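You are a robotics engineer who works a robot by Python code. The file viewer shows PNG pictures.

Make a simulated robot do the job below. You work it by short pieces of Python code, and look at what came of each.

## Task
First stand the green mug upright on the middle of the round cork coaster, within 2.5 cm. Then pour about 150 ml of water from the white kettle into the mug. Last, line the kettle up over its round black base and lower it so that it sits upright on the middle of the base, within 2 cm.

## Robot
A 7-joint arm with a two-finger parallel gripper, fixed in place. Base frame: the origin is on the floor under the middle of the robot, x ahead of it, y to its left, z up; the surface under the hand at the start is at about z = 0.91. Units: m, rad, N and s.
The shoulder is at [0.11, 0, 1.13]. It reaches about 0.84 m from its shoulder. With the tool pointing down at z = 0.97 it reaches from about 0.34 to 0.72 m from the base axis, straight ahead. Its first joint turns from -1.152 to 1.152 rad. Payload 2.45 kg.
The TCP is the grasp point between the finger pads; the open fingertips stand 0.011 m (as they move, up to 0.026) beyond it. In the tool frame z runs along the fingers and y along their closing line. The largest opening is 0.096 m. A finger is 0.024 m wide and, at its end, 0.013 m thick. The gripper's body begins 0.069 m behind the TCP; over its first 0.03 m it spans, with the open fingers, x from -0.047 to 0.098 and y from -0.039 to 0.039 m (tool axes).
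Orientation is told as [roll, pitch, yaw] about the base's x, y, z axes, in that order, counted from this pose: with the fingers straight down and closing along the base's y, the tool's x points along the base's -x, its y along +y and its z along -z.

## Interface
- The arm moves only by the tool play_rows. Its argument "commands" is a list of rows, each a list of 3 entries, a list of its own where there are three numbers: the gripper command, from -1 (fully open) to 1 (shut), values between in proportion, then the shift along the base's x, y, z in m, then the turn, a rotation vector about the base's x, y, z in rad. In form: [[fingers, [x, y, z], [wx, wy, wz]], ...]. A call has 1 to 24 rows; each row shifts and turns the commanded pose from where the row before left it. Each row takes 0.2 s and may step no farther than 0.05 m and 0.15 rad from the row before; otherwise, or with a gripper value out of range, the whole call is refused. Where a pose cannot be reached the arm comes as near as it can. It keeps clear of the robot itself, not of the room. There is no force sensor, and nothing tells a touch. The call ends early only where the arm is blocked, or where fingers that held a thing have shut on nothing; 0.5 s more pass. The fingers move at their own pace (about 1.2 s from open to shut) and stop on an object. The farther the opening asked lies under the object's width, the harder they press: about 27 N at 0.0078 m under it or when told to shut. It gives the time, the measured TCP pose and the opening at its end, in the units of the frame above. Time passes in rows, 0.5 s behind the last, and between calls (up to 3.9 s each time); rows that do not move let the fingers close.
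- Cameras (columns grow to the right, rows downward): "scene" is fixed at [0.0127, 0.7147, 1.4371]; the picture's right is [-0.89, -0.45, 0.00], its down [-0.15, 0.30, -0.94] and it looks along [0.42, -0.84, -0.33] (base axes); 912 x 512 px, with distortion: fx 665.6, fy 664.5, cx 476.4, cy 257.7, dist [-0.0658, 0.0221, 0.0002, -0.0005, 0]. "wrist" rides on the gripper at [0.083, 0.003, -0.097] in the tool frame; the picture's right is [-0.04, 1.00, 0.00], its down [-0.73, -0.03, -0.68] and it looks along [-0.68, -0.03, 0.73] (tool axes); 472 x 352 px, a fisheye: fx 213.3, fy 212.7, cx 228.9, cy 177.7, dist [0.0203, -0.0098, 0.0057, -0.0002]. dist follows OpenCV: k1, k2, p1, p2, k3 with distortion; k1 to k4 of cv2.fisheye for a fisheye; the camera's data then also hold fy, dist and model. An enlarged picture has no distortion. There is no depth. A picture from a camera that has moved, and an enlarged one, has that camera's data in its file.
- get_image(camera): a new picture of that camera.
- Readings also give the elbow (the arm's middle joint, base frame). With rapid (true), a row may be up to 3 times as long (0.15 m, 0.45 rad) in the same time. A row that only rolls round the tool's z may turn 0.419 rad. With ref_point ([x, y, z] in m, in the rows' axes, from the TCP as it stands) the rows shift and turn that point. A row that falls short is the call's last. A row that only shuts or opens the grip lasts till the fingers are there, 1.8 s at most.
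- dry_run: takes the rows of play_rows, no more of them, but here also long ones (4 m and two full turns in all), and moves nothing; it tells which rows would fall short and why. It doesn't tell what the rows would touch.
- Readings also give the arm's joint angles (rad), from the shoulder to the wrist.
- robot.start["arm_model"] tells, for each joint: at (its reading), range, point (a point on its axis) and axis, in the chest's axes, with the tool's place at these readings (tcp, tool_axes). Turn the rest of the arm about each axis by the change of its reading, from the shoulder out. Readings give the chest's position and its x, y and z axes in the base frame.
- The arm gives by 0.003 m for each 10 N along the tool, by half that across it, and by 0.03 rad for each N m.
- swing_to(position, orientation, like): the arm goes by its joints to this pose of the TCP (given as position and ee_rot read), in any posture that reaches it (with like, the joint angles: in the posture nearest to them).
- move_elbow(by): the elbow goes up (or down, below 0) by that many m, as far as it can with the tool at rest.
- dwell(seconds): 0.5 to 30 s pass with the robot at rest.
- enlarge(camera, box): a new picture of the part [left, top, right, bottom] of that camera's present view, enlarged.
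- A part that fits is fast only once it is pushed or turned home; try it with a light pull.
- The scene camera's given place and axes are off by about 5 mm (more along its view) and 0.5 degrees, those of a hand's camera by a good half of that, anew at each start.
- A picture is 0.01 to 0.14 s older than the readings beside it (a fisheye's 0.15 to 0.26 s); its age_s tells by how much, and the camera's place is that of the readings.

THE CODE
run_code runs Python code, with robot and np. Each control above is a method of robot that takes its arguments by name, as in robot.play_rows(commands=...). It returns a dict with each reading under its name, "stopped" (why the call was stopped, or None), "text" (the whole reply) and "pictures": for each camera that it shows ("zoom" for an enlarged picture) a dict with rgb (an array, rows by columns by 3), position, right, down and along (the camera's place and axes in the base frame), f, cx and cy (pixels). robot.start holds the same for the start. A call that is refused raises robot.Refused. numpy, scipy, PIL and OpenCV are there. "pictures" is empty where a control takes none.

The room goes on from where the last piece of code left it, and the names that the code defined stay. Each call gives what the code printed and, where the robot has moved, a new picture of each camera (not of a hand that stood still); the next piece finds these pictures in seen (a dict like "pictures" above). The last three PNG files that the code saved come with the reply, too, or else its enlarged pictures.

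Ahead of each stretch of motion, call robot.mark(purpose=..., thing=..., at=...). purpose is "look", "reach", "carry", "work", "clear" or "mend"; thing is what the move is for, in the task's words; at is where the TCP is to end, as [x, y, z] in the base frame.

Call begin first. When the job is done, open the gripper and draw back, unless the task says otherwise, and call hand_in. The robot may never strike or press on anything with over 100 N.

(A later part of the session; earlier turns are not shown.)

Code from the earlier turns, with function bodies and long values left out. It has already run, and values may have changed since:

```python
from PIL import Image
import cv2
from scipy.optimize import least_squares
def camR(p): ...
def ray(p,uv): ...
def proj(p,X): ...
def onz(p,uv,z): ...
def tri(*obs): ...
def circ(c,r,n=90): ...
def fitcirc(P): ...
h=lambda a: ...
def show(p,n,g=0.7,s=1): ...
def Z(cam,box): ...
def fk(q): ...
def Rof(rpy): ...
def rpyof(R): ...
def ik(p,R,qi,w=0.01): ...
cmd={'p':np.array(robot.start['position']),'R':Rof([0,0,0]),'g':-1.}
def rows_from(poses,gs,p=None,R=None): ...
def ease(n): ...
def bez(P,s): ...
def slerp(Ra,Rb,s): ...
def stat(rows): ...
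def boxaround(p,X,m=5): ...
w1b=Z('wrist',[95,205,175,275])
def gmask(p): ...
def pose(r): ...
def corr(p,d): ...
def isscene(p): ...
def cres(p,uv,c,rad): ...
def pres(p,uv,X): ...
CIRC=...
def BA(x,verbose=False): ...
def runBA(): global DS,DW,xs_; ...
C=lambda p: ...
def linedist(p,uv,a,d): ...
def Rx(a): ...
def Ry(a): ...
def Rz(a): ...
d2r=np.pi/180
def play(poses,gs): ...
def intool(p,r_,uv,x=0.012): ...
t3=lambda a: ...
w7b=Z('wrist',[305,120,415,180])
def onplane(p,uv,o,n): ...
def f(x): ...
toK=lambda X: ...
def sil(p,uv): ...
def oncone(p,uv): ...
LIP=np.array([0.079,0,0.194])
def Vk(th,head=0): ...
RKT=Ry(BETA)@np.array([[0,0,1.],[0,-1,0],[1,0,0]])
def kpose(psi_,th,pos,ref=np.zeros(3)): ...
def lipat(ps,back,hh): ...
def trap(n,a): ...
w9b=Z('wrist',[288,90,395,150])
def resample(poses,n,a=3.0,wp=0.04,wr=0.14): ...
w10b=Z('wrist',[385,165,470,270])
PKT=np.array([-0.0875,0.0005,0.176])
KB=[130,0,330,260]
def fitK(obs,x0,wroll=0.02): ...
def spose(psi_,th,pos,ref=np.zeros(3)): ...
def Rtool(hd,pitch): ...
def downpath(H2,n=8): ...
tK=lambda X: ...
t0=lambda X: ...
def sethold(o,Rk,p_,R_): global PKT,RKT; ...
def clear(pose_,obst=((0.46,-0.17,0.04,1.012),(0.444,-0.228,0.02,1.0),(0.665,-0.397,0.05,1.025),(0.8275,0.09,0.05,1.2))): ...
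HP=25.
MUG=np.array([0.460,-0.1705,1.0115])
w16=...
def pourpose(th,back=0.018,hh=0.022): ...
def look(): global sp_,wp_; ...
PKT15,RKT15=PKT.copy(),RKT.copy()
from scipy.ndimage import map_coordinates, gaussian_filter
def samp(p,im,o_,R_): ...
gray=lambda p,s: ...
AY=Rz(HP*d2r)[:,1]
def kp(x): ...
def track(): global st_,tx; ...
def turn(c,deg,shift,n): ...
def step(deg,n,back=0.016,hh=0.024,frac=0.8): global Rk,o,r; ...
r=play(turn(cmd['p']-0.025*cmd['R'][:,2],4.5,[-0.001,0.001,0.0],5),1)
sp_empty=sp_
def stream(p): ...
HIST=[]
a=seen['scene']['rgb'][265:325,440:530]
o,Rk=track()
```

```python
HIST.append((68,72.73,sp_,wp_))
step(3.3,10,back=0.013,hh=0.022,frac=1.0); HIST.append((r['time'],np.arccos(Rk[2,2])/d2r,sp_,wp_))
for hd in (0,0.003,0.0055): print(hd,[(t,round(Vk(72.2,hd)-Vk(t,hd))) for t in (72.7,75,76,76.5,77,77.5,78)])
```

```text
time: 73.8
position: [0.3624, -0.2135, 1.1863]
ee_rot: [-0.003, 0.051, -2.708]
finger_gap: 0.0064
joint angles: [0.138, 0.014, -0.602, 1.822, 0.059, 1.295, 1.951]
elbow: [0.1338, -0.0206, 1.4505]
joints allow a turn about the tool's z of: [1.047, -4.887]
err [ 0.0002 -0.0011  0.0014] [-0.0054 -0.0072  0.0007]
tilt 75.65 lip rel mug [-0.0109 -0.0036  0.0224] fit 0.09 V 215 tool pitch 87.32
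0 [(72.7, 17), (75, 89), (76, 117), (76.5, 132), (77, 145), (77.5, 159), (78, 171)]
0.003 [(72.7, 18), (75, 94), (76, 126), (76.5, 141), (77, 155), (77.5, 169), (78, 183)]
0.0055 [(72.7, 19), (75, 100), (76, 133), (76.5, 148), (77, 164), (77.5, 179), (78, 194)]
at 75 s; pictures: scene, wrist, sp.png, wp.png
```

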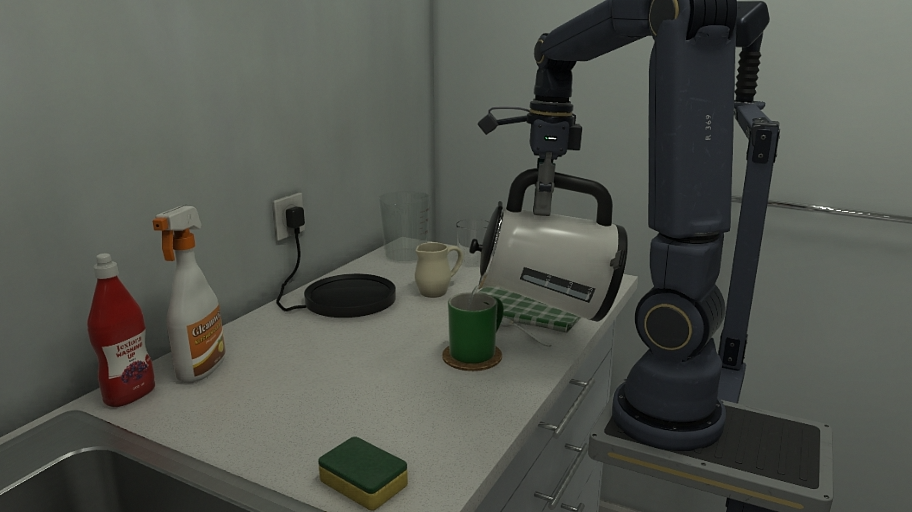

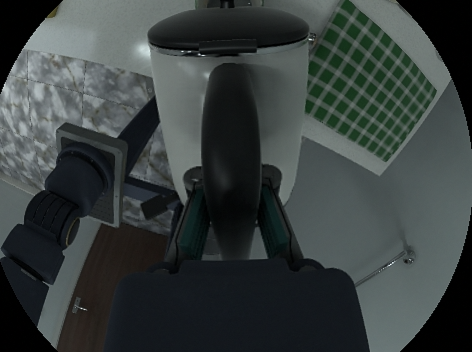

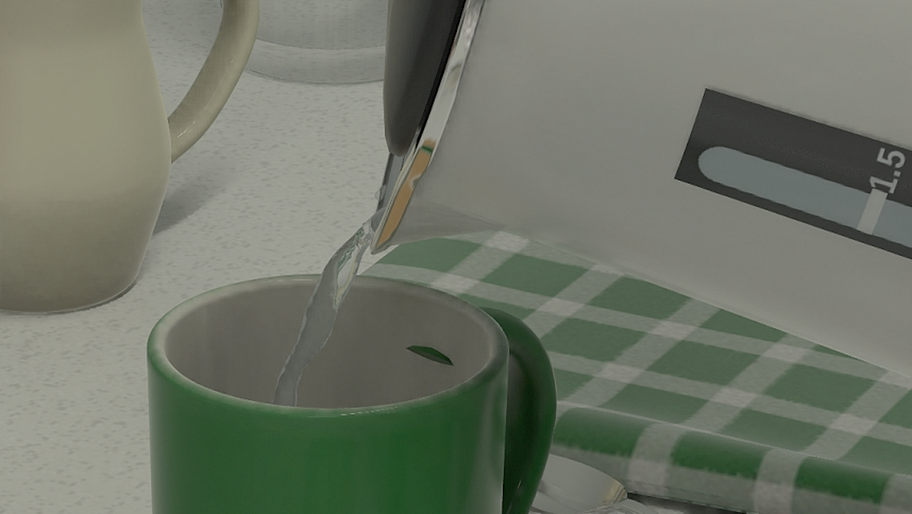

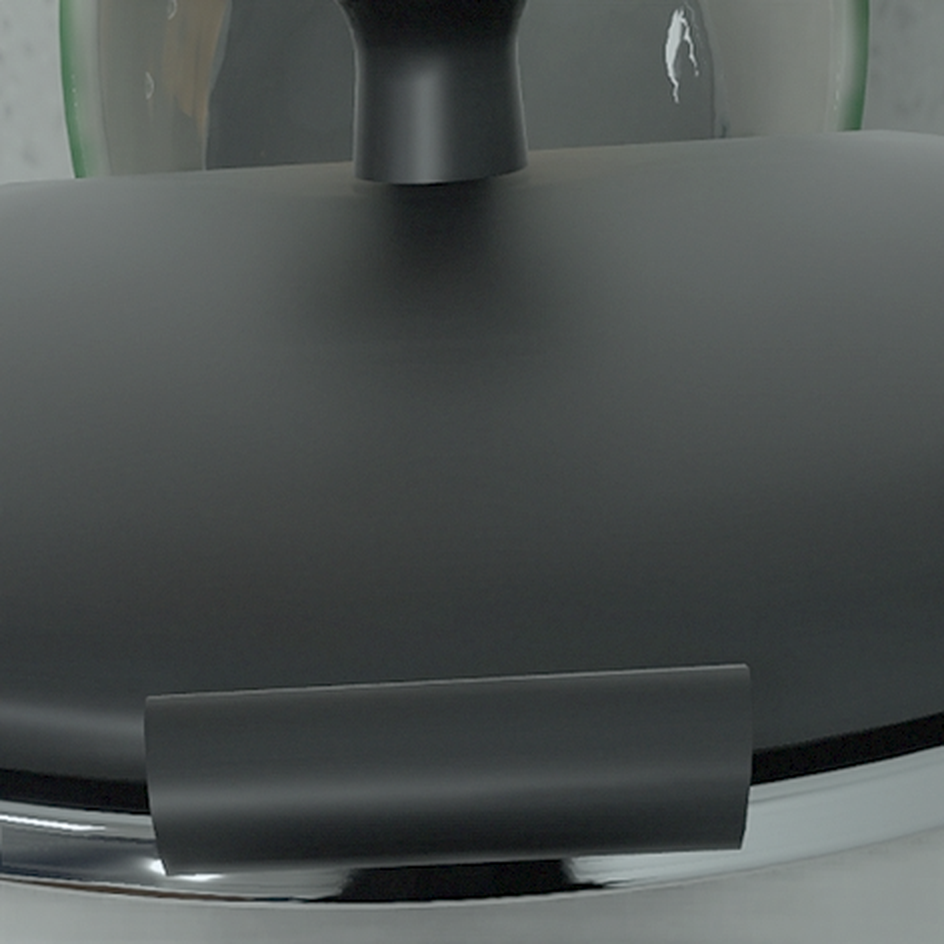

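```python
look(); HIST.append((0,75.65,sp_,wp_))
ZF=0.921
def rin_(z): return 0.034+(z-ZF)*0.002/0.09
def vol(z): return np.pi*((rin_(z)+0.034)/2)**2*(z-ZF)*1e6
def unwrap(p):
    q=C(p); a=p['rgb'].astype(float); g=gaussian_filter(a[...,1]-(a[...,0]+a[...,2])/2,1.0); pts=[]
    for v in range(3,62,3):
        for side in (0,1):
            row=g[v,:120] if side==0 else g[v,::-1][:120]; i=np.argmax(row); base=np.median(row[:15]); j=i
            while j>0 and row[j]>(row[i]+base)/2: j-=1
            j=j+((row[i]+base)/2-row[j])/(row[j+1]-row[j]); pts.append((j if side==0 else a.shape[1]-1-j,v))
    s=least_squares(lambda x:np.r_[np.linalg.norm(onz(q,pts,1.0095+x[2])[:,:2]-MUG[:2]-x[:2],axis=1)-0.04,0.01*x],np.zeros(3)); x=s.x; print('shift',x,np.std(s.fun))
    zs_=np.arange(1.012,0.90,-0.000125); az=np.r_[np.linspace(50,125,110),np.linspace(-125,-50,110)]*d2r+HP*d2r
    A,Zz=np.meshgrid(az,zs_); X=np.c_[(MUG[0]+rin_(Zz)*np.cos(A)).ravel(),(MUG[1]+rin_(Zz)*np.sin(A)).ravel(),Zz.ravel()]+x
    u=proj(q,X).astype(np.float32); im=cv2.remap(p['rgb'],u[:,0].reshape(A.shape),u[:,1].reshape(A.shape),cv2.INTER_CUBIC)
    im=np.clip(im*2.6,0,255).astype(np.uint8); im=np.concatenate([im,np.full((len(zs_),50,3),255,np.uint8)],1).copy()
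    for V in range(0,301,25):
        y=int(np.argmin(abs(vol(zs_)-V))); cv2.line(im,(212,y),(230,y),(255,0,0),1); cv2.line(im,(102,y),(118,y),(255,0,0),1); cv2.putText(im,str(V),(232,y+5),0,0.5,(0,0,0),1)
    return im
Image.fromarray(np.concatenate([unwrap(HIST[i][3]) for i in (1,3,4,5)],1)).save('lv.png')
```

```text
shift [ 0.0003  0.0032 -0.0001] 2.0865693996746695e-05
shift [0.0002 0.0017 0.0004] 1.6491053854230634e-05
shift [ 0.001   0.0013 -0.0005] 1.862910475700907e-05
shift [ 0.001   0.0013 -0.0005] 1.857218620293345e-05
at 79 s; pictures: sp.png, wp.png, lv.png
```

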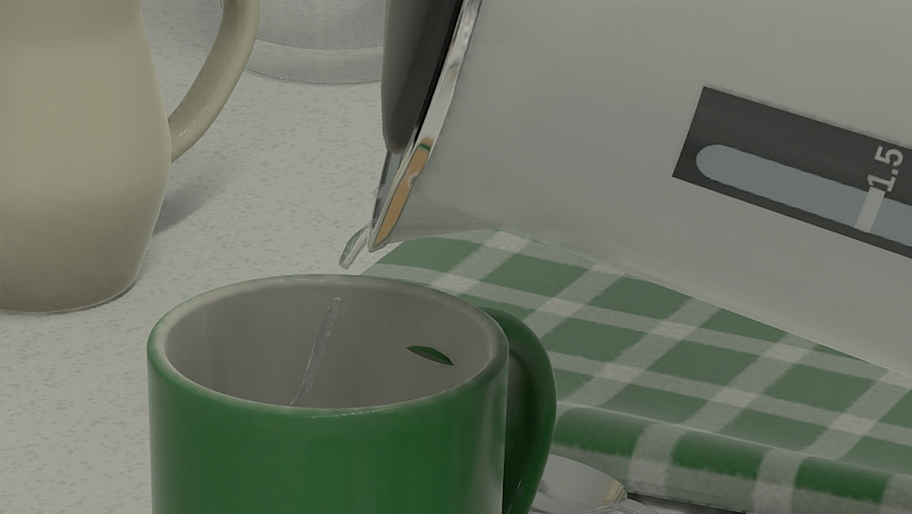

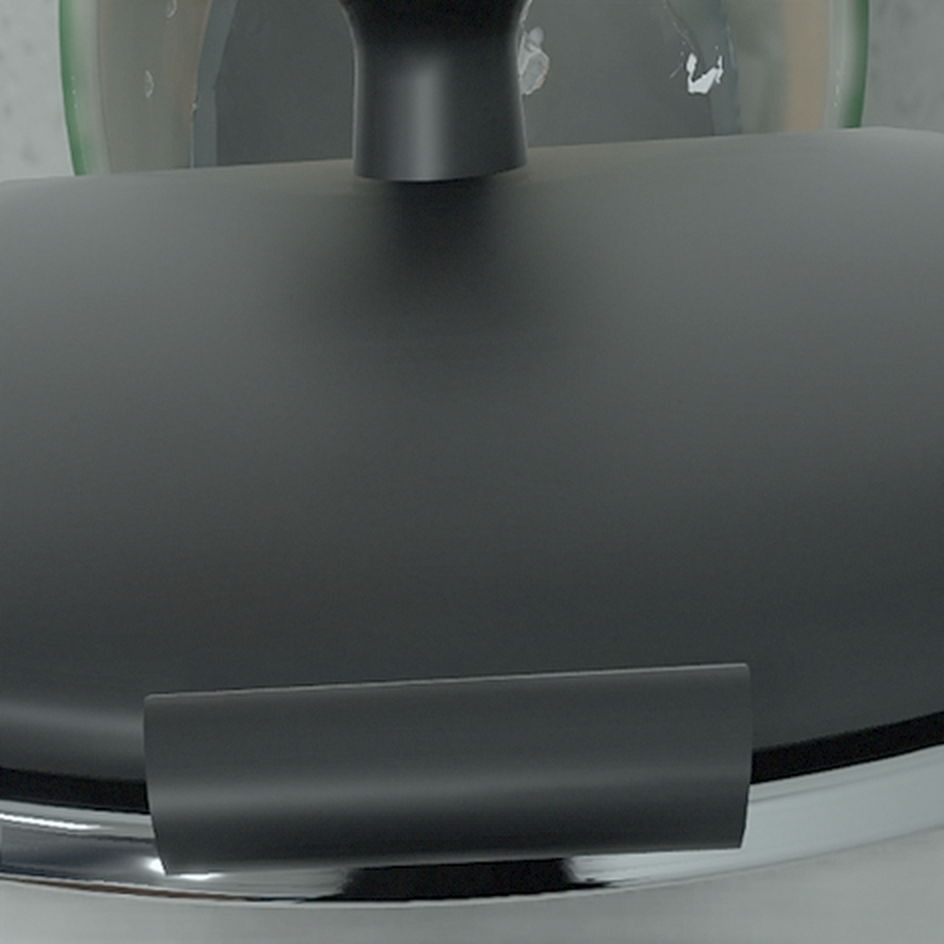

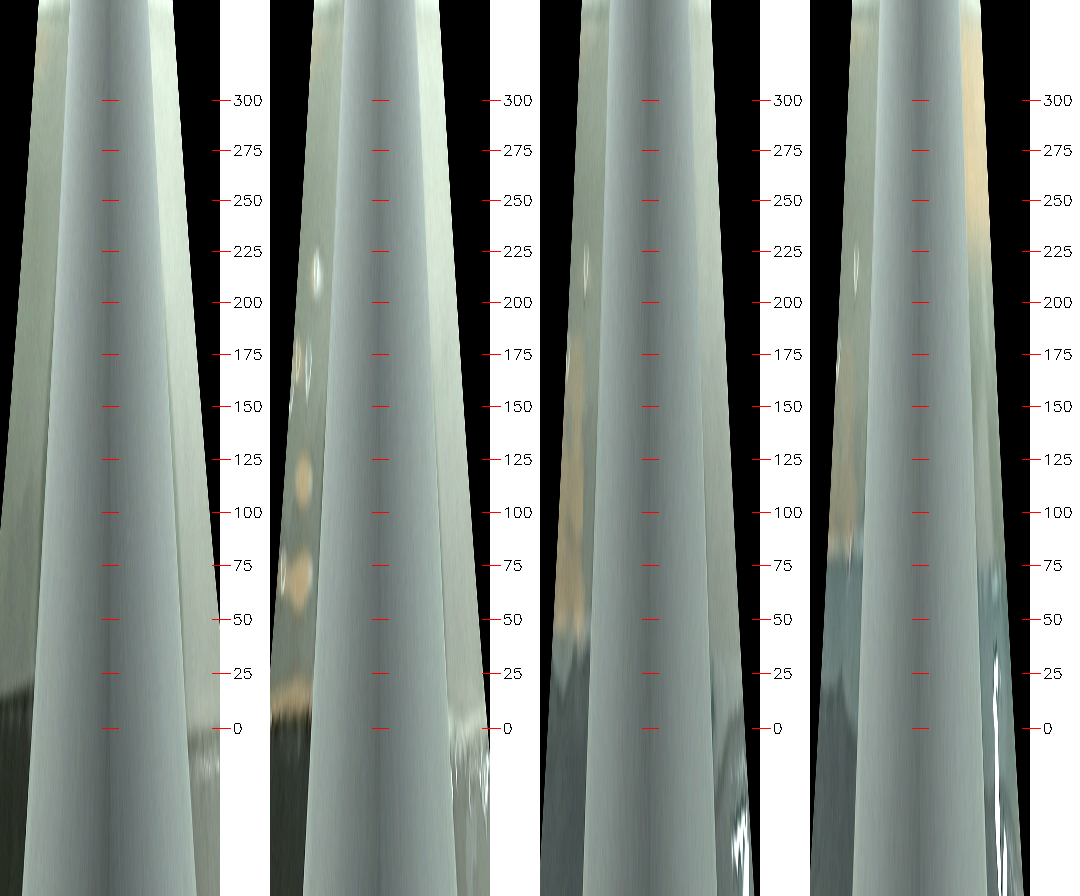

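```python
wa=Z('wrist',[192,0,268,60])
step(2.0,5,back=0.013,hh=0.022,frac=1.0); HIST.append((r['time'],np.arccos(Rk[2,2])/d2r,sp_,wp_))
robot.dwell(seconds=1.5)
look(); HIST.append((0,0,sp_,wp_))
Image.fromarray(np.concatenate([unwrap(p) for p in (HIST[5][3],wa,HIST[6][3],HIST[7][3])],1)).save('lv.png')
```

```text
time: 84.6
position: [0.364, -0.212, 1.1874]
ee_rot: [-0.009, 0.016, -2.709]
finger_gap: 0.0064
joint angles: [0.126, 0.03, -0.592, 1.798, 0.037, 1.321, 1.983]
elbow: [0.1412, -0.0208, 1.4521]
joints allow a turn about the tool's z of: [1.047, -4.887]
err [-0.0011 -0.0009 -0.0004] [ 0.0001 -0.0045  0.    ]
tilt 77.55 lip rel mug [-0.0129 -0.0036  0.0215] fit 0.10 V 163 tool pitch 89.32
shift [ 0.001   0.0013 -0.0005] 1.857218620293345e-05
shift [ 0.0011  0.0013 -0.0005] 1.7866094786487315e-05
shift [0.001  0.002  0.0009] 2.2322745843860618e-05
shift [0.0011 0.0021 0.0009] 2.013936945111411e-05
at 87 s; pictures: scene, wrist, sp.png, wp.png, lv.png
```

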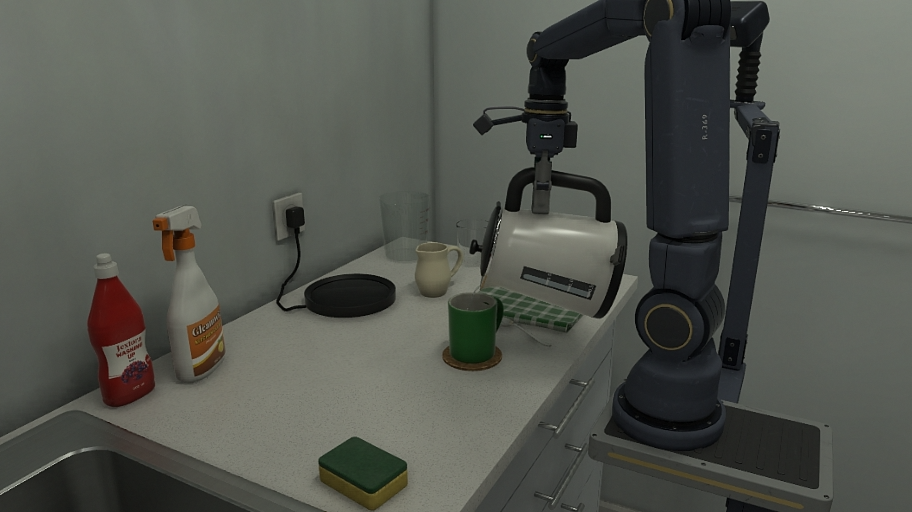

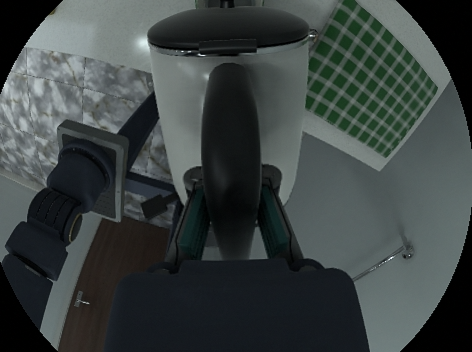

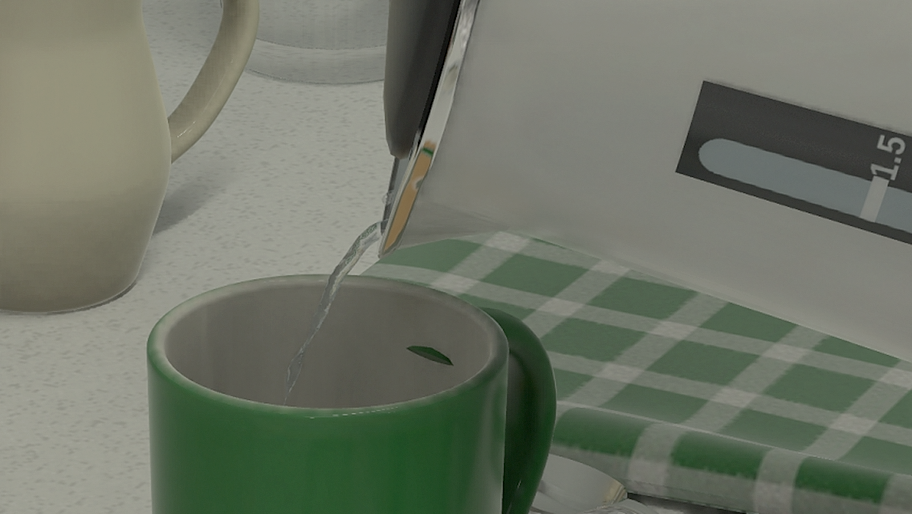

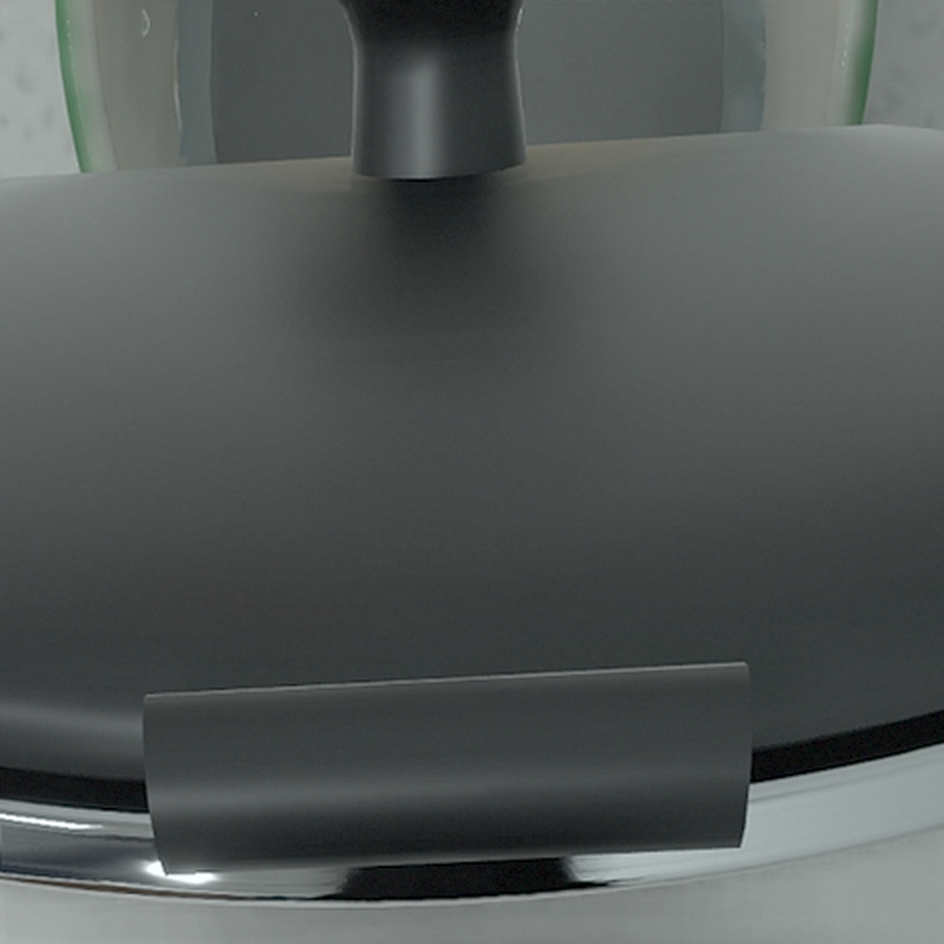

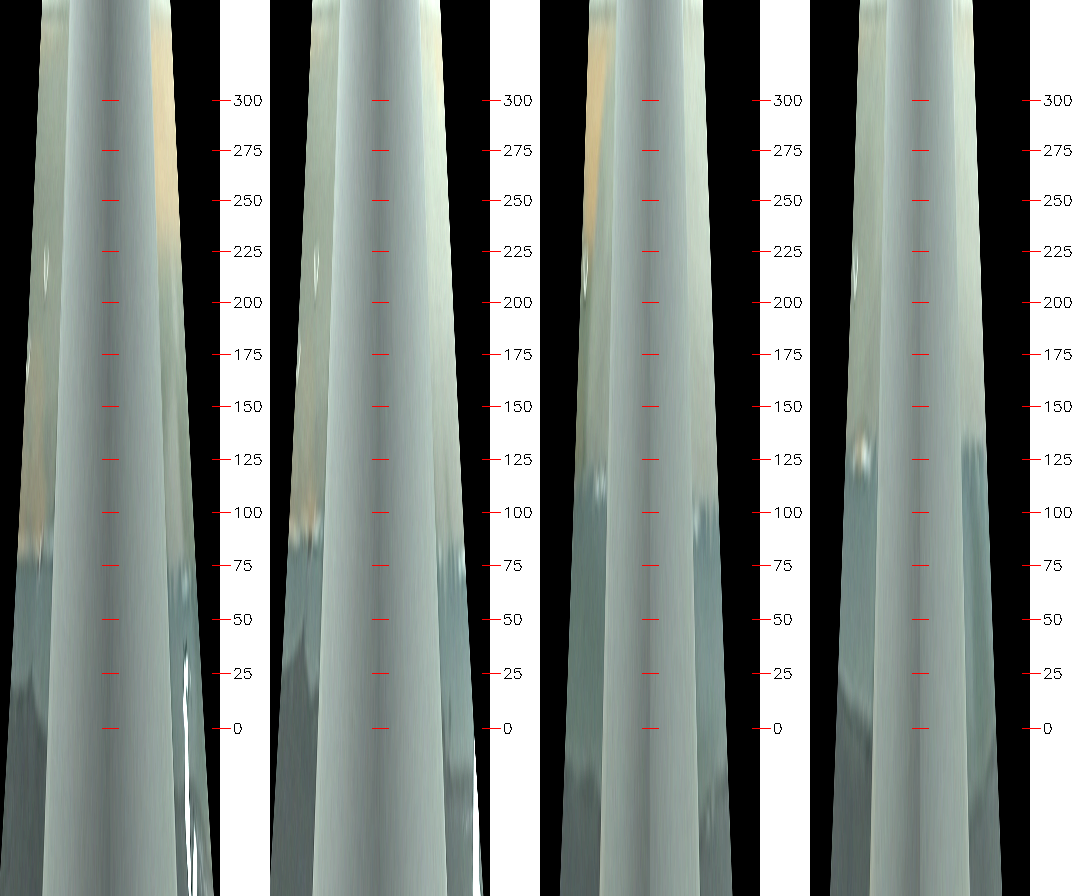

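```python
def level(p):
    im=unwrap(p).astype(float)[:,:220]; zs_=np.arange(1.012,0.90,-0.000125); out=[]
    for sl in (slice(0,110),slice(219,109,-1)):
        a=im[:,sl]; first=np.argmax(a.sum(2)>30,axis=1); prof=np.array([a[i,first[i]+2:first[i]+14,0].mean() for i in range(len(a))])
        d=np.gradient(gaussian_filter(prof,8)); m=(vol(zs_)>100)&(vol(zs_)<200); out.append(vol(zs_)[m][np.argmin(d[m])])
    return out
wa=Z('wrist',[192,0,268,60]); l0=np.mean(level(HIST[7][3])); l1=np.mean(level(wa)); print(l0,l1)
if l1<137:
    step(0.5,2,back=0.013,hh=0.022,frac=1.0); robot.dwell(seconds=1.5)
r=play(turn(o+Rk@LIP,-12,[-0.002,0,0.012],7),1)
look(); o,Rk=track()
Image.fromarray(np.concatenate([unwrap(p) for p in (HIST[7][3],wa,wp_)],1)).save('lv.png')
```

```text
shift [0.0011 0.0021 0.0009] 2.013936945111411e-05
shift [0.001  0.0021 0.0009] 2.185419733353755e-05
126.9537720011985 136.21793220259633
time: 92.2
position: [0.366, -0.2104, 1.1905]
ee_rot: [-0.008, 0.005, -2.71]
finger_gap: 0.0064
joint angles: [0.122, 0.033, -0.588, 1.785, 0.03, 1.333, 1.993]
elbow: [0.141, -0.0191, 1.4496]
joints allow a turn about the tool's z of: [1.047, -4.887]
err [-0.0002  0.0001  0.0014] [-0.0017 -0.0029 -0.0009]
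tilt 78.01 lip rel mug [-0.0124 -0.0036  0.023 ] fit 0.10 V 151 tool pitch 89.82
time: 96.7
position: [0.3366, -0.2243, 1.1808]
ee_rot: [-0.008, 0.204, -2.706]
finger_gap: 0.0064
joint angles: [0.208, -0.054, -0.681, 1.909, 0.175, 1.236, 1.763]
elbow: [0.1108, -0.0175, 1.452]
joints allow a turn about the tool's z of: [1.222, -5.585]
err [-0.0005 -0.0002  0.0017] [-0.0067  0.0063  0.0024]
tilt 66.59 lip rel mug [-0.017  -0.0036  0.0346] fit 0.09 V 533 tool pitch 77.82
shift [0.0011 0.0021 0.0009] 2.013936945111411e-05
shift [0.001  0.0021 0.0009] 2.185419733353755e-05
shift [0.0014 0.0022 0.0012] 2.2112580524845234e-05
at 98 s; pictures: scene, wrist, sp.png, wp.png, lv.png
```

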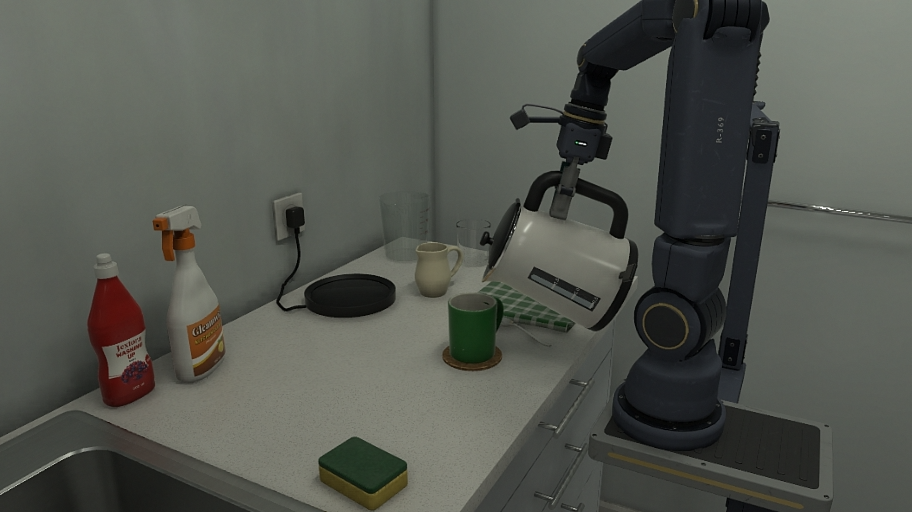

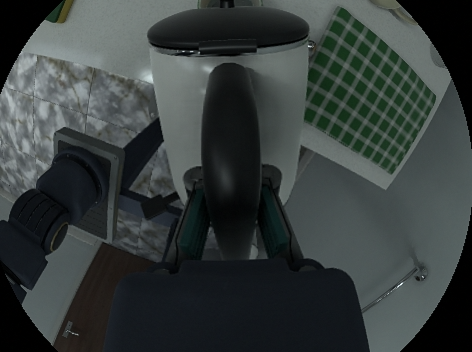

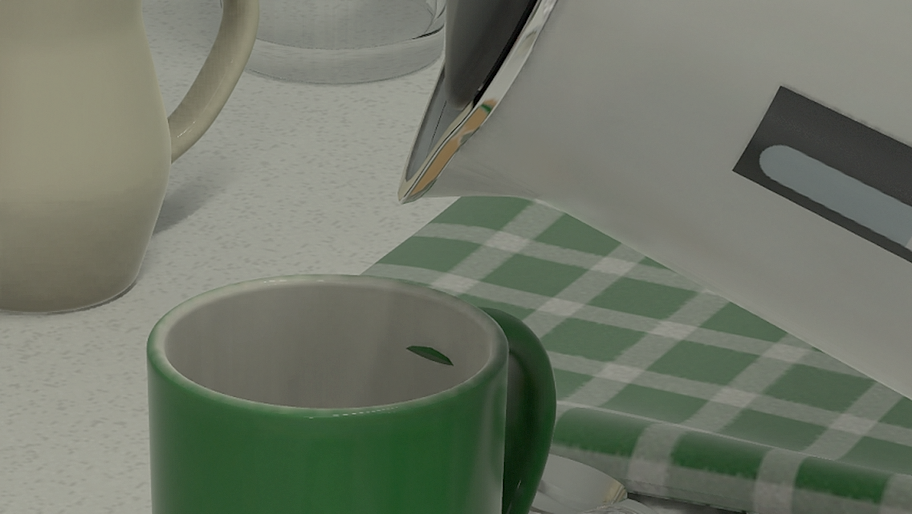

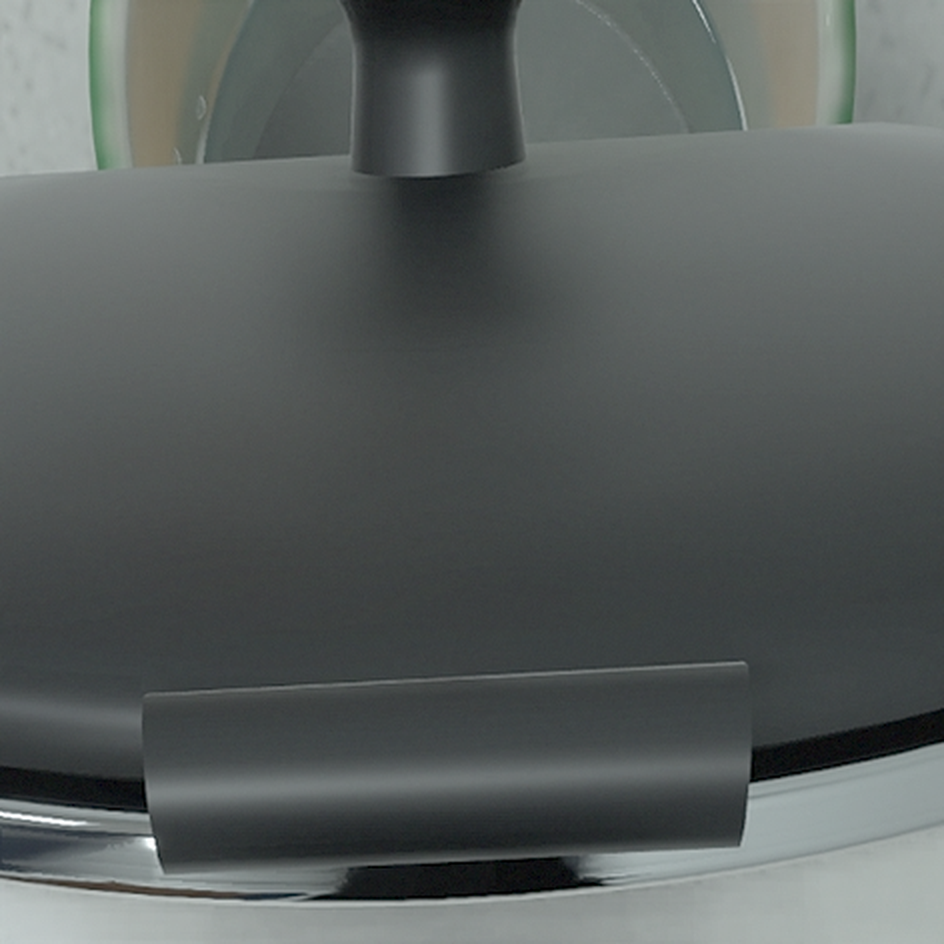

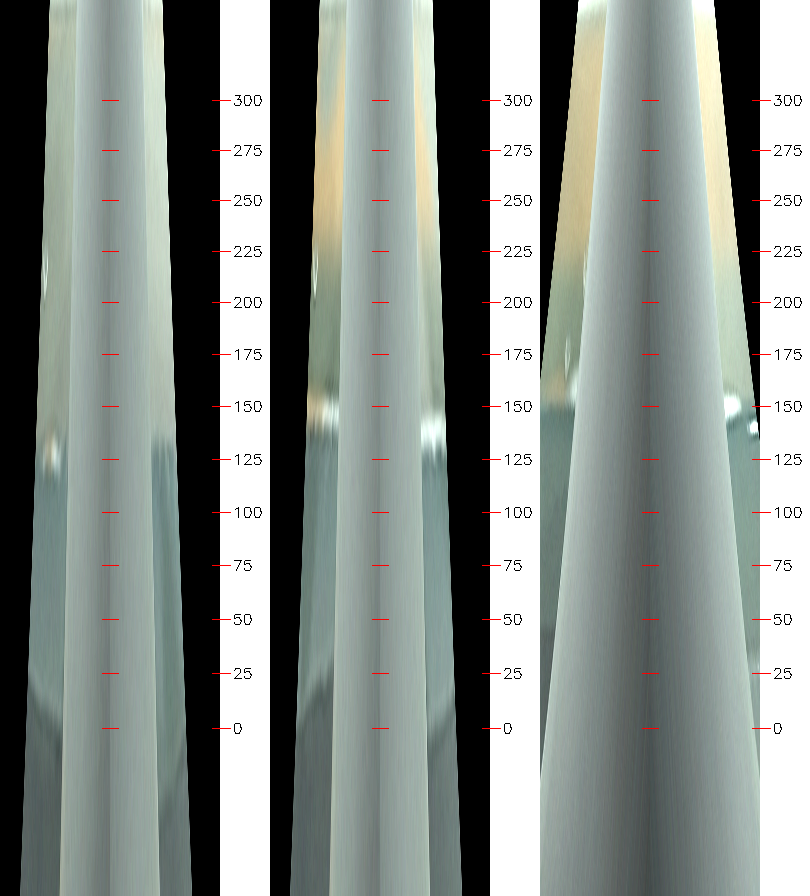

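```python
sb=Z('scene',[295,262,405,327]); show(sb,'sb',0.55,2)
sethold(o-0.003*AY*-1,Rk,*pose(r)); HOLD_A=(PKT.copy(),RKT.copy()); HOLD_B=(PKT15,RKT15)
top9=h([(55,590),(75,615),(130,630),(200,633),(320,622),(450,595),(560,558),(640,518),(664,485),(640,462),(560,449),(430,455),(300,478),(170,517),(85,558)])
top10=h([(540,64),(620,76),(700,112),(770,163),(825,220),(843,262),(825,291),(770,299),(690,281),(600,235),(520,178),(480,125),(485,82)])
for z in (0.934,0.936,0.938): print(z,fitcirc(onz(C(w9b),top9,z)),fitcirc(onz(C(w10b),top10,z)))
```

```text
tcp in K [-0.0914  0.0017  0.1397] tool z in K [ 0.9789  0.024  -0.2031] y [ 0.0228 -0.9997 -0.0083]
0.934 (array([ 0.7867, -0.2742]), np.float64(0.09016022201617718), np.float64(0.001790046628448849)) (array([ 0.7812, -0.2598]), np.float64(0.08805397870021549), np.float64(0.0016718008686959227))
0.936 (array([ 0.7806, -0.2704]), np.float64(0.08883728489774198), np.float64(0.0017637809530151516)) (array([ 0.779 , -0.2579]), np.float64(0.08744022600859411), np.float64(0.0016601481041284697))
0.938 (array([ 0.7746, -0.2666]), np.float64(0.08751434777930024), np.float64(0.001737515277581446)) (array([ 0.7767, -0.2559]), np.float64(0.08682647331696297), np.float64(0.0016484953395609772))
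at 98 s; pictures: sb.png
```

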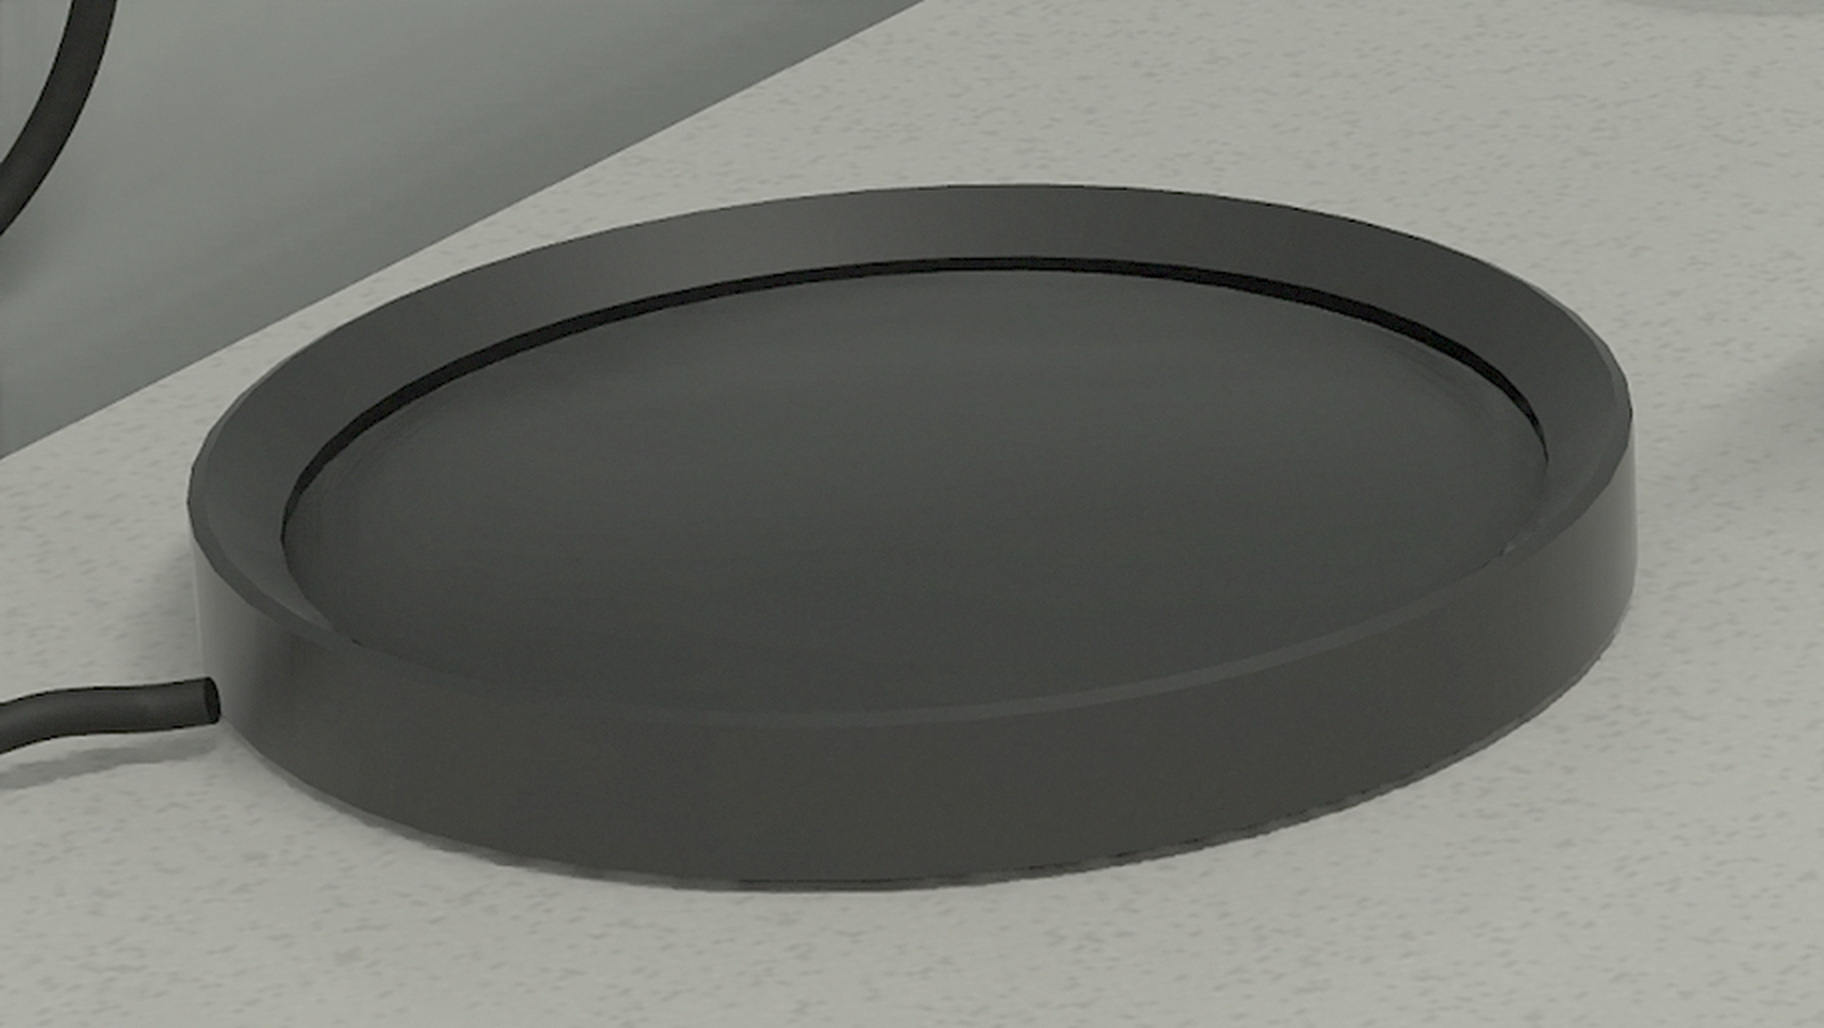

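```python
topS=h([(188,500),(205,560),(280,628),(400,680),(600,718),(850,726),(1100,702),(1300,658),(1480,585),(1590,503),(1631,415),(1605,340),(1540,285),(1400,229),(1200,193),(1000,183),(800,198),(600,233),(420,288),(280,363),(210,433)])
botS=h([(225,722),(320,792),(480,850),(700,882),(900,882),(1150,848),(1350,797),(1520,718),(1610,635)])
inS=h([(283,535),(320,462),(420,385),(600,315),(800,273),(1000,261),(1200,274),(1380,322),(1500,382),(1547,450)])
for z in (0.934,0.936,0.938): print('top',z,fitcirc(onz(C(sb),topS,z)))
for z in (0.910,0.912): print('bot',z,fitcirc(onz(C(sb),botS,z)))
for z in (0.926,0.928,0.930,0.932): print('in',z,fitcirc(onz(C(sb),inS,z)))
OB=[(w1b,CIRC['btop'][1][1][1],CIRC['bbot'][1][1][1]),(w7b,CIRC['btop'][1][2][1],CIRC['bbot'][1][2][1]),
    (w9b,top9,h([(62,515),(140,465),(260,419),(400,386),(530,375),(620,389)])),(w10b,top10,h([(465,135),(510,200),(600,265),(680,298),(740,308)])),
    (w16,h([(765,5),(810,35),(870,47),(935,33)]),h([(730,10),(780,62),(850,87),(930,70)]))]
def f(x):
    c=x[:2]; out=[]
    q=corr(C(sb),x[5:11]); out+=[cres(q,topS,np.r_[c,x[2]],x[4])/0.001,cres(q,botS,np.r_[c,x[3]],x[4])/0.001,x[5:8]/0.0005,x[8:11]/0.001,[(x[3]-0.911)/0.001]]
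    for i,(p,a,b) in enumerate(OB):
        d=x[11+6*i:17+6*i]; q=corr(C(p),d); out+=[cres(q,a,np.r_[c,x[2]],x[4])/0.001,cres(q,b,np.r_[c,x[3]],x[4])/0.001,d[:3]/0.0012,d[3:]/0.0035]
    return np.concatenate(out)
s=least_squares(f,np.r_[0.783,-0.27,0.936,0.911,0.09,np.zeros(36)],x_scale=0.01); print(s.x[:5],np.sqrt((s.fun**2).mean()),np.sqrt(np.diag(np.linalg.inv(s.jac.T@s.jac)))[:5]); print(s.x[5:].reshape(-1,6))
BASE=np.array([s.x[0],s.x[1],0.930])
HB=6.
PKT,RKT=HOLD_B
HOV=kpose(HB,-0.6,BASE+[-0.004,0,0.03]); print(HOV[0])
D=[(bez([cmd['p'],cmd['p']+[0.0,0.0,0.17],HOV[0]+[-0.06,0.01,0.22],HOV[0]],s_),slerp(cmd['R'],HOV[1],np.interp(s_,[0,0.1,0.85,1],[0,0.05,0.97,1]))) for s_ in np.linspace(0,1,81)]
PB=resample(D,24,5)
for H_ in (HOLD_A,HOLD_B):
    PKT,RKT=H_; print(np.array([clear(ps) for ps in PB])[:,[0,1,2,4,5]].T.round(3))
print([round(np.arcsin(-ps[1][2,2])/d2r) for ps in PB])
stat(rows_from(PB,1)); print(robot.dry_run(commands=rows_from(PB,1))['text'])
e_=kpose(HB,-0.6,BASE); print(robot.dry_run(commands=rows_from(PB[1::2]+[e_,(e_[0]-0.1*e_[1][:,2]+[0,0,0.01],e_[1])],1))['text'])
```

```text
top 0.934 (array([ 0.786 , -0.2727]), np.float64(0.09100221490183667), np.float64(0.00047738824621370646))
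top 0.936 (array([ 0.783 , -0.2687]), np.float64(0.09064072846153118), np.float64(0.00047549192558066954))
top 0.938 (array([ 0.7799, -0.2648]), np.float64(0.09027924202122452), np.float64(0.00047359560494766336))
bot 0.91 (array([ 0.7906, -0.2784]), np.float64(0.0906698725494347), np.float64(0.00035092539462896577))
bot 0.912 (array([ 0.7877, -0.2746]), np.float64(0.09032609332213766), np.float64(0.0003495948439442552))
in 0.926 (array([ 0.7888, -0.2757]), np.float64(0.07892442006988051), np.float64(0.0007951923415444583))
in 0.928 (array([ 0.7857, -0.2718]), np.float64(0.07861581352260304), np.float64(0.0007920830179317216))
in 0.93 (array([ 0.7827, -0.2679]), np.float64(0.07830720697532738), np.float64(0.0007889736943189798))
in 0.932 (array([ 0.7797, -0.264 ]), np.float64(0.07799860042805332), np.float64(0.0007858643707061978))
[ 0.7865 -0.2717  0.9326  0.9115  0.0902] 0.7341887629702907 [0.0015 0.0013 0.0008 0.0008 0.0003]
[[-0.0001  0.0001  0.      0.0011  0.0005  0.0001]
 [ 0.      0.0001  0.0002 -0.0005 -0.0017 -0.0005]
 [ 0.0004 -0.0004  0.0003 -0.004  -0.0003  0.0038]
 [-0.0003 -0.001  -0.0009 -0.0032 -0.001  -0.0031]
 [ 0.0006 -0.0004 -0.002   0.0019 -0.0091  0.0019]
 [ 0.     -0.0003 -0.     -0.0015  0.0006  0.0005]]
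[ 0.6909 -0.281   1.1042]
[[0.036 0.048 0.06  0.071 0.073 0.066 0.056 0.058 0.068 0.081 0.097 0.11  0.12  0.128 0.138 0.146 0.16  0.177 0.194 0.206 0.216 0.223 0.227 0.229]
 [0.047 0.055 0.066 0.073 0.072 0.063 0.058 0.068 0.083 0.107 0.128 0.138 0.143 0.15  0.163 0.179 0.198 0.219 0.239 0.249 0.258 0.264 0.267 0.268]
 [0.23  0.233 0.237 0.24  0.238 0.229 0.212 0.189 0.163 0.139 0.119 0.106 0.098 0.094 0.09  0.083 0.071 0.06  0.055 0.053 0.057 0.059 0.061 0.061]
 [0.062 0.072 0.087 0.104 0.119 0.134 0.147 0.158 0.168 0.176 0.182 0.187 0.191 0.193 0.193 0.19  0.179 0.163 0.145 0.118 0.095 0.078 0.067 0.063]
 [0.188 0.189 0.191 0.197 0.208 0.225 0.246 0.272 0.299 0.327 0.358 0.39  0.422 0.454 0.486 0.516 0.546 0.574 0.599 0.618 0.63  0.638 0.642 0.644]]
[[0.02  0.026 0.042 0.065 0.091 0.093 0.087 0.074 0.062 0.061 0.068 0.079 0.093 0.104 0.113 0.122 0.13  0.144 0.161 0.173 0.184 0.192 0.196 0.198]
 [0.038 0.045 0.059 0.079 0.095 0.094 0.084 0.069 0.067 0.071 0.087 0.109 0.125 0.131 0.137 0.147 0.163 0.182 0.202 0.217 0.226 0.233 0.237 0.239]
 [0.241 0.242 0.243 0.242 0.239 0.236 0.228 0.212 0.19  0.164 0.135 0.107 0.086 0.07  0.061 0.054 0.047 0.037 0.027 0.03  0.036 0.041 0.043 0.044]
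 [0.083 0.092 0.106 0.12  0.13  0.139 0.146 0.152 0.156 0.159 0.161 0.161 0.16  0.158 0.155 0.15  0.144 0.137 0.128 0.103 0.082 0.065 0.054 0.049]
 [0.185 0.185 0.187 0.191 0.198 0.211 0.229 0.251 0.277 0.305 0.333 0.363 0.394 0.425 0.456 0.486 0.516 0.544 0.57  0.589 0.601 0.609 0.613 0.614]]
[77, 77, 75, 72, 67, 62, 57, 51, 46, 41, 36, 31, 26, 22, 17, 12, 8, 3, -1, -2, -2, -3, -3, -3]
24 rows; max step 0.0324628681611629 0.09551251540386253
every row is in reach
every row is in reach
at 98 s; pictures: scene, wrist
```

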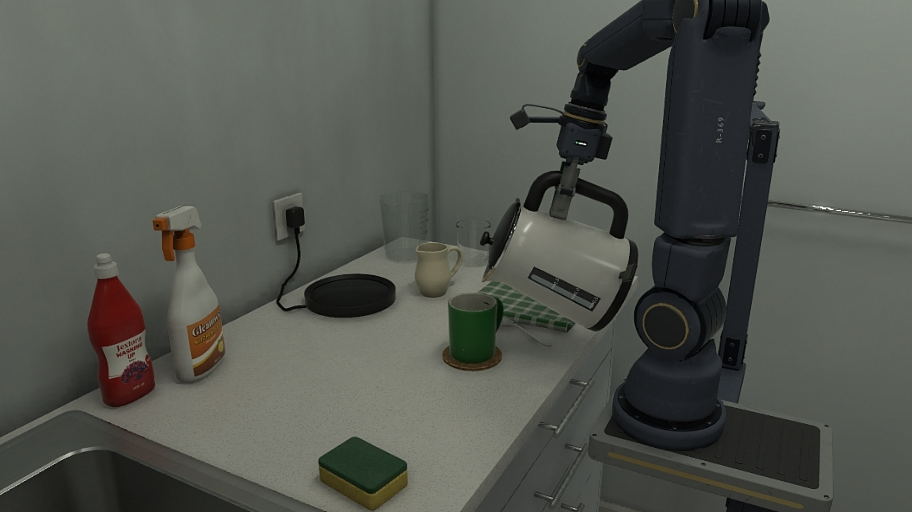

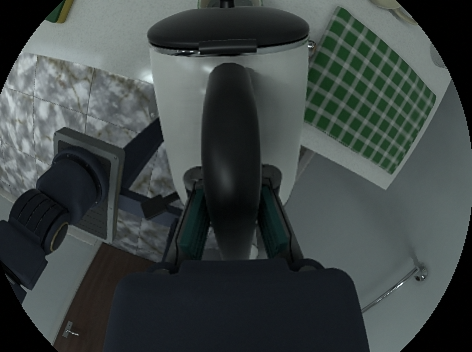

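```python
BASE=np.array([0.786,-0.2715,0.9275]); PKT,RKT=HOLD_B
HOV=kpose(HB,-0.6,BASE+[-0.002,0,0.033])
D=[(bez([cmd['p'],cmd['p']+[0.0,0.0,0.17],HOV[0]+[-0.05,0.04,0.21],HOV[0]],s_),slerp(cmd['R'],HOV[1],np.interp(s_,[0,0.1,0.85,1],[0,0.05,0.97,1]))) for s_ in np.linspace(0,1,81)]
PB=resample(D,24,5)
cl=np.array([clear(ps) for ps in PB[2:]]).min(0); print(cl)
t=robot.dry_run(commands=rows_from(PB,1))['text']; print(t)
if cl[:3].min()>0.03 and 'every row' in t:
    robot.mark(purpose='carry',thing='white kettle',at=kpose(HB,0,BASE)[0].tolist())
    r=play(PB,1); r20=r
    W20=robot.get_image(camera='wrist')['pictures']['wrist']
    w20=Z('wrist',KB); show(w20,'w20',0.6,2)
    s20=Z('scene',[280,150,480,330]); show(s20,'s20',0.6,2)
    w20b=Z('wrist',[135,170,335,275]); show(w20b,'w20b',0.55,2)
```

```text
[0.0416 0.0586 0.0357 0.2255 0.0497 0.1863]
every row is in reach
time: 103.2
position: [0.6906, -0.2791, 1.1038]
ee_rot: [-3.083, 1.528, 0.17]
finger_gap: 0.0064
joint angles: [0.393, 0.948, -0.443, 1.58, 2.428, 1.351, 0.7]
elbow: [0.3601, -0.1167, 1.2985]
joints allow a turn about the tool's z of: [2.618, -4.014]
err [-0.0019  0.0017 -0.0009] [-0.0021  0.0126 -0.0041]
at 103 s; pictures: scene, wrist, w20.png, s20.png, w20b.png
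```

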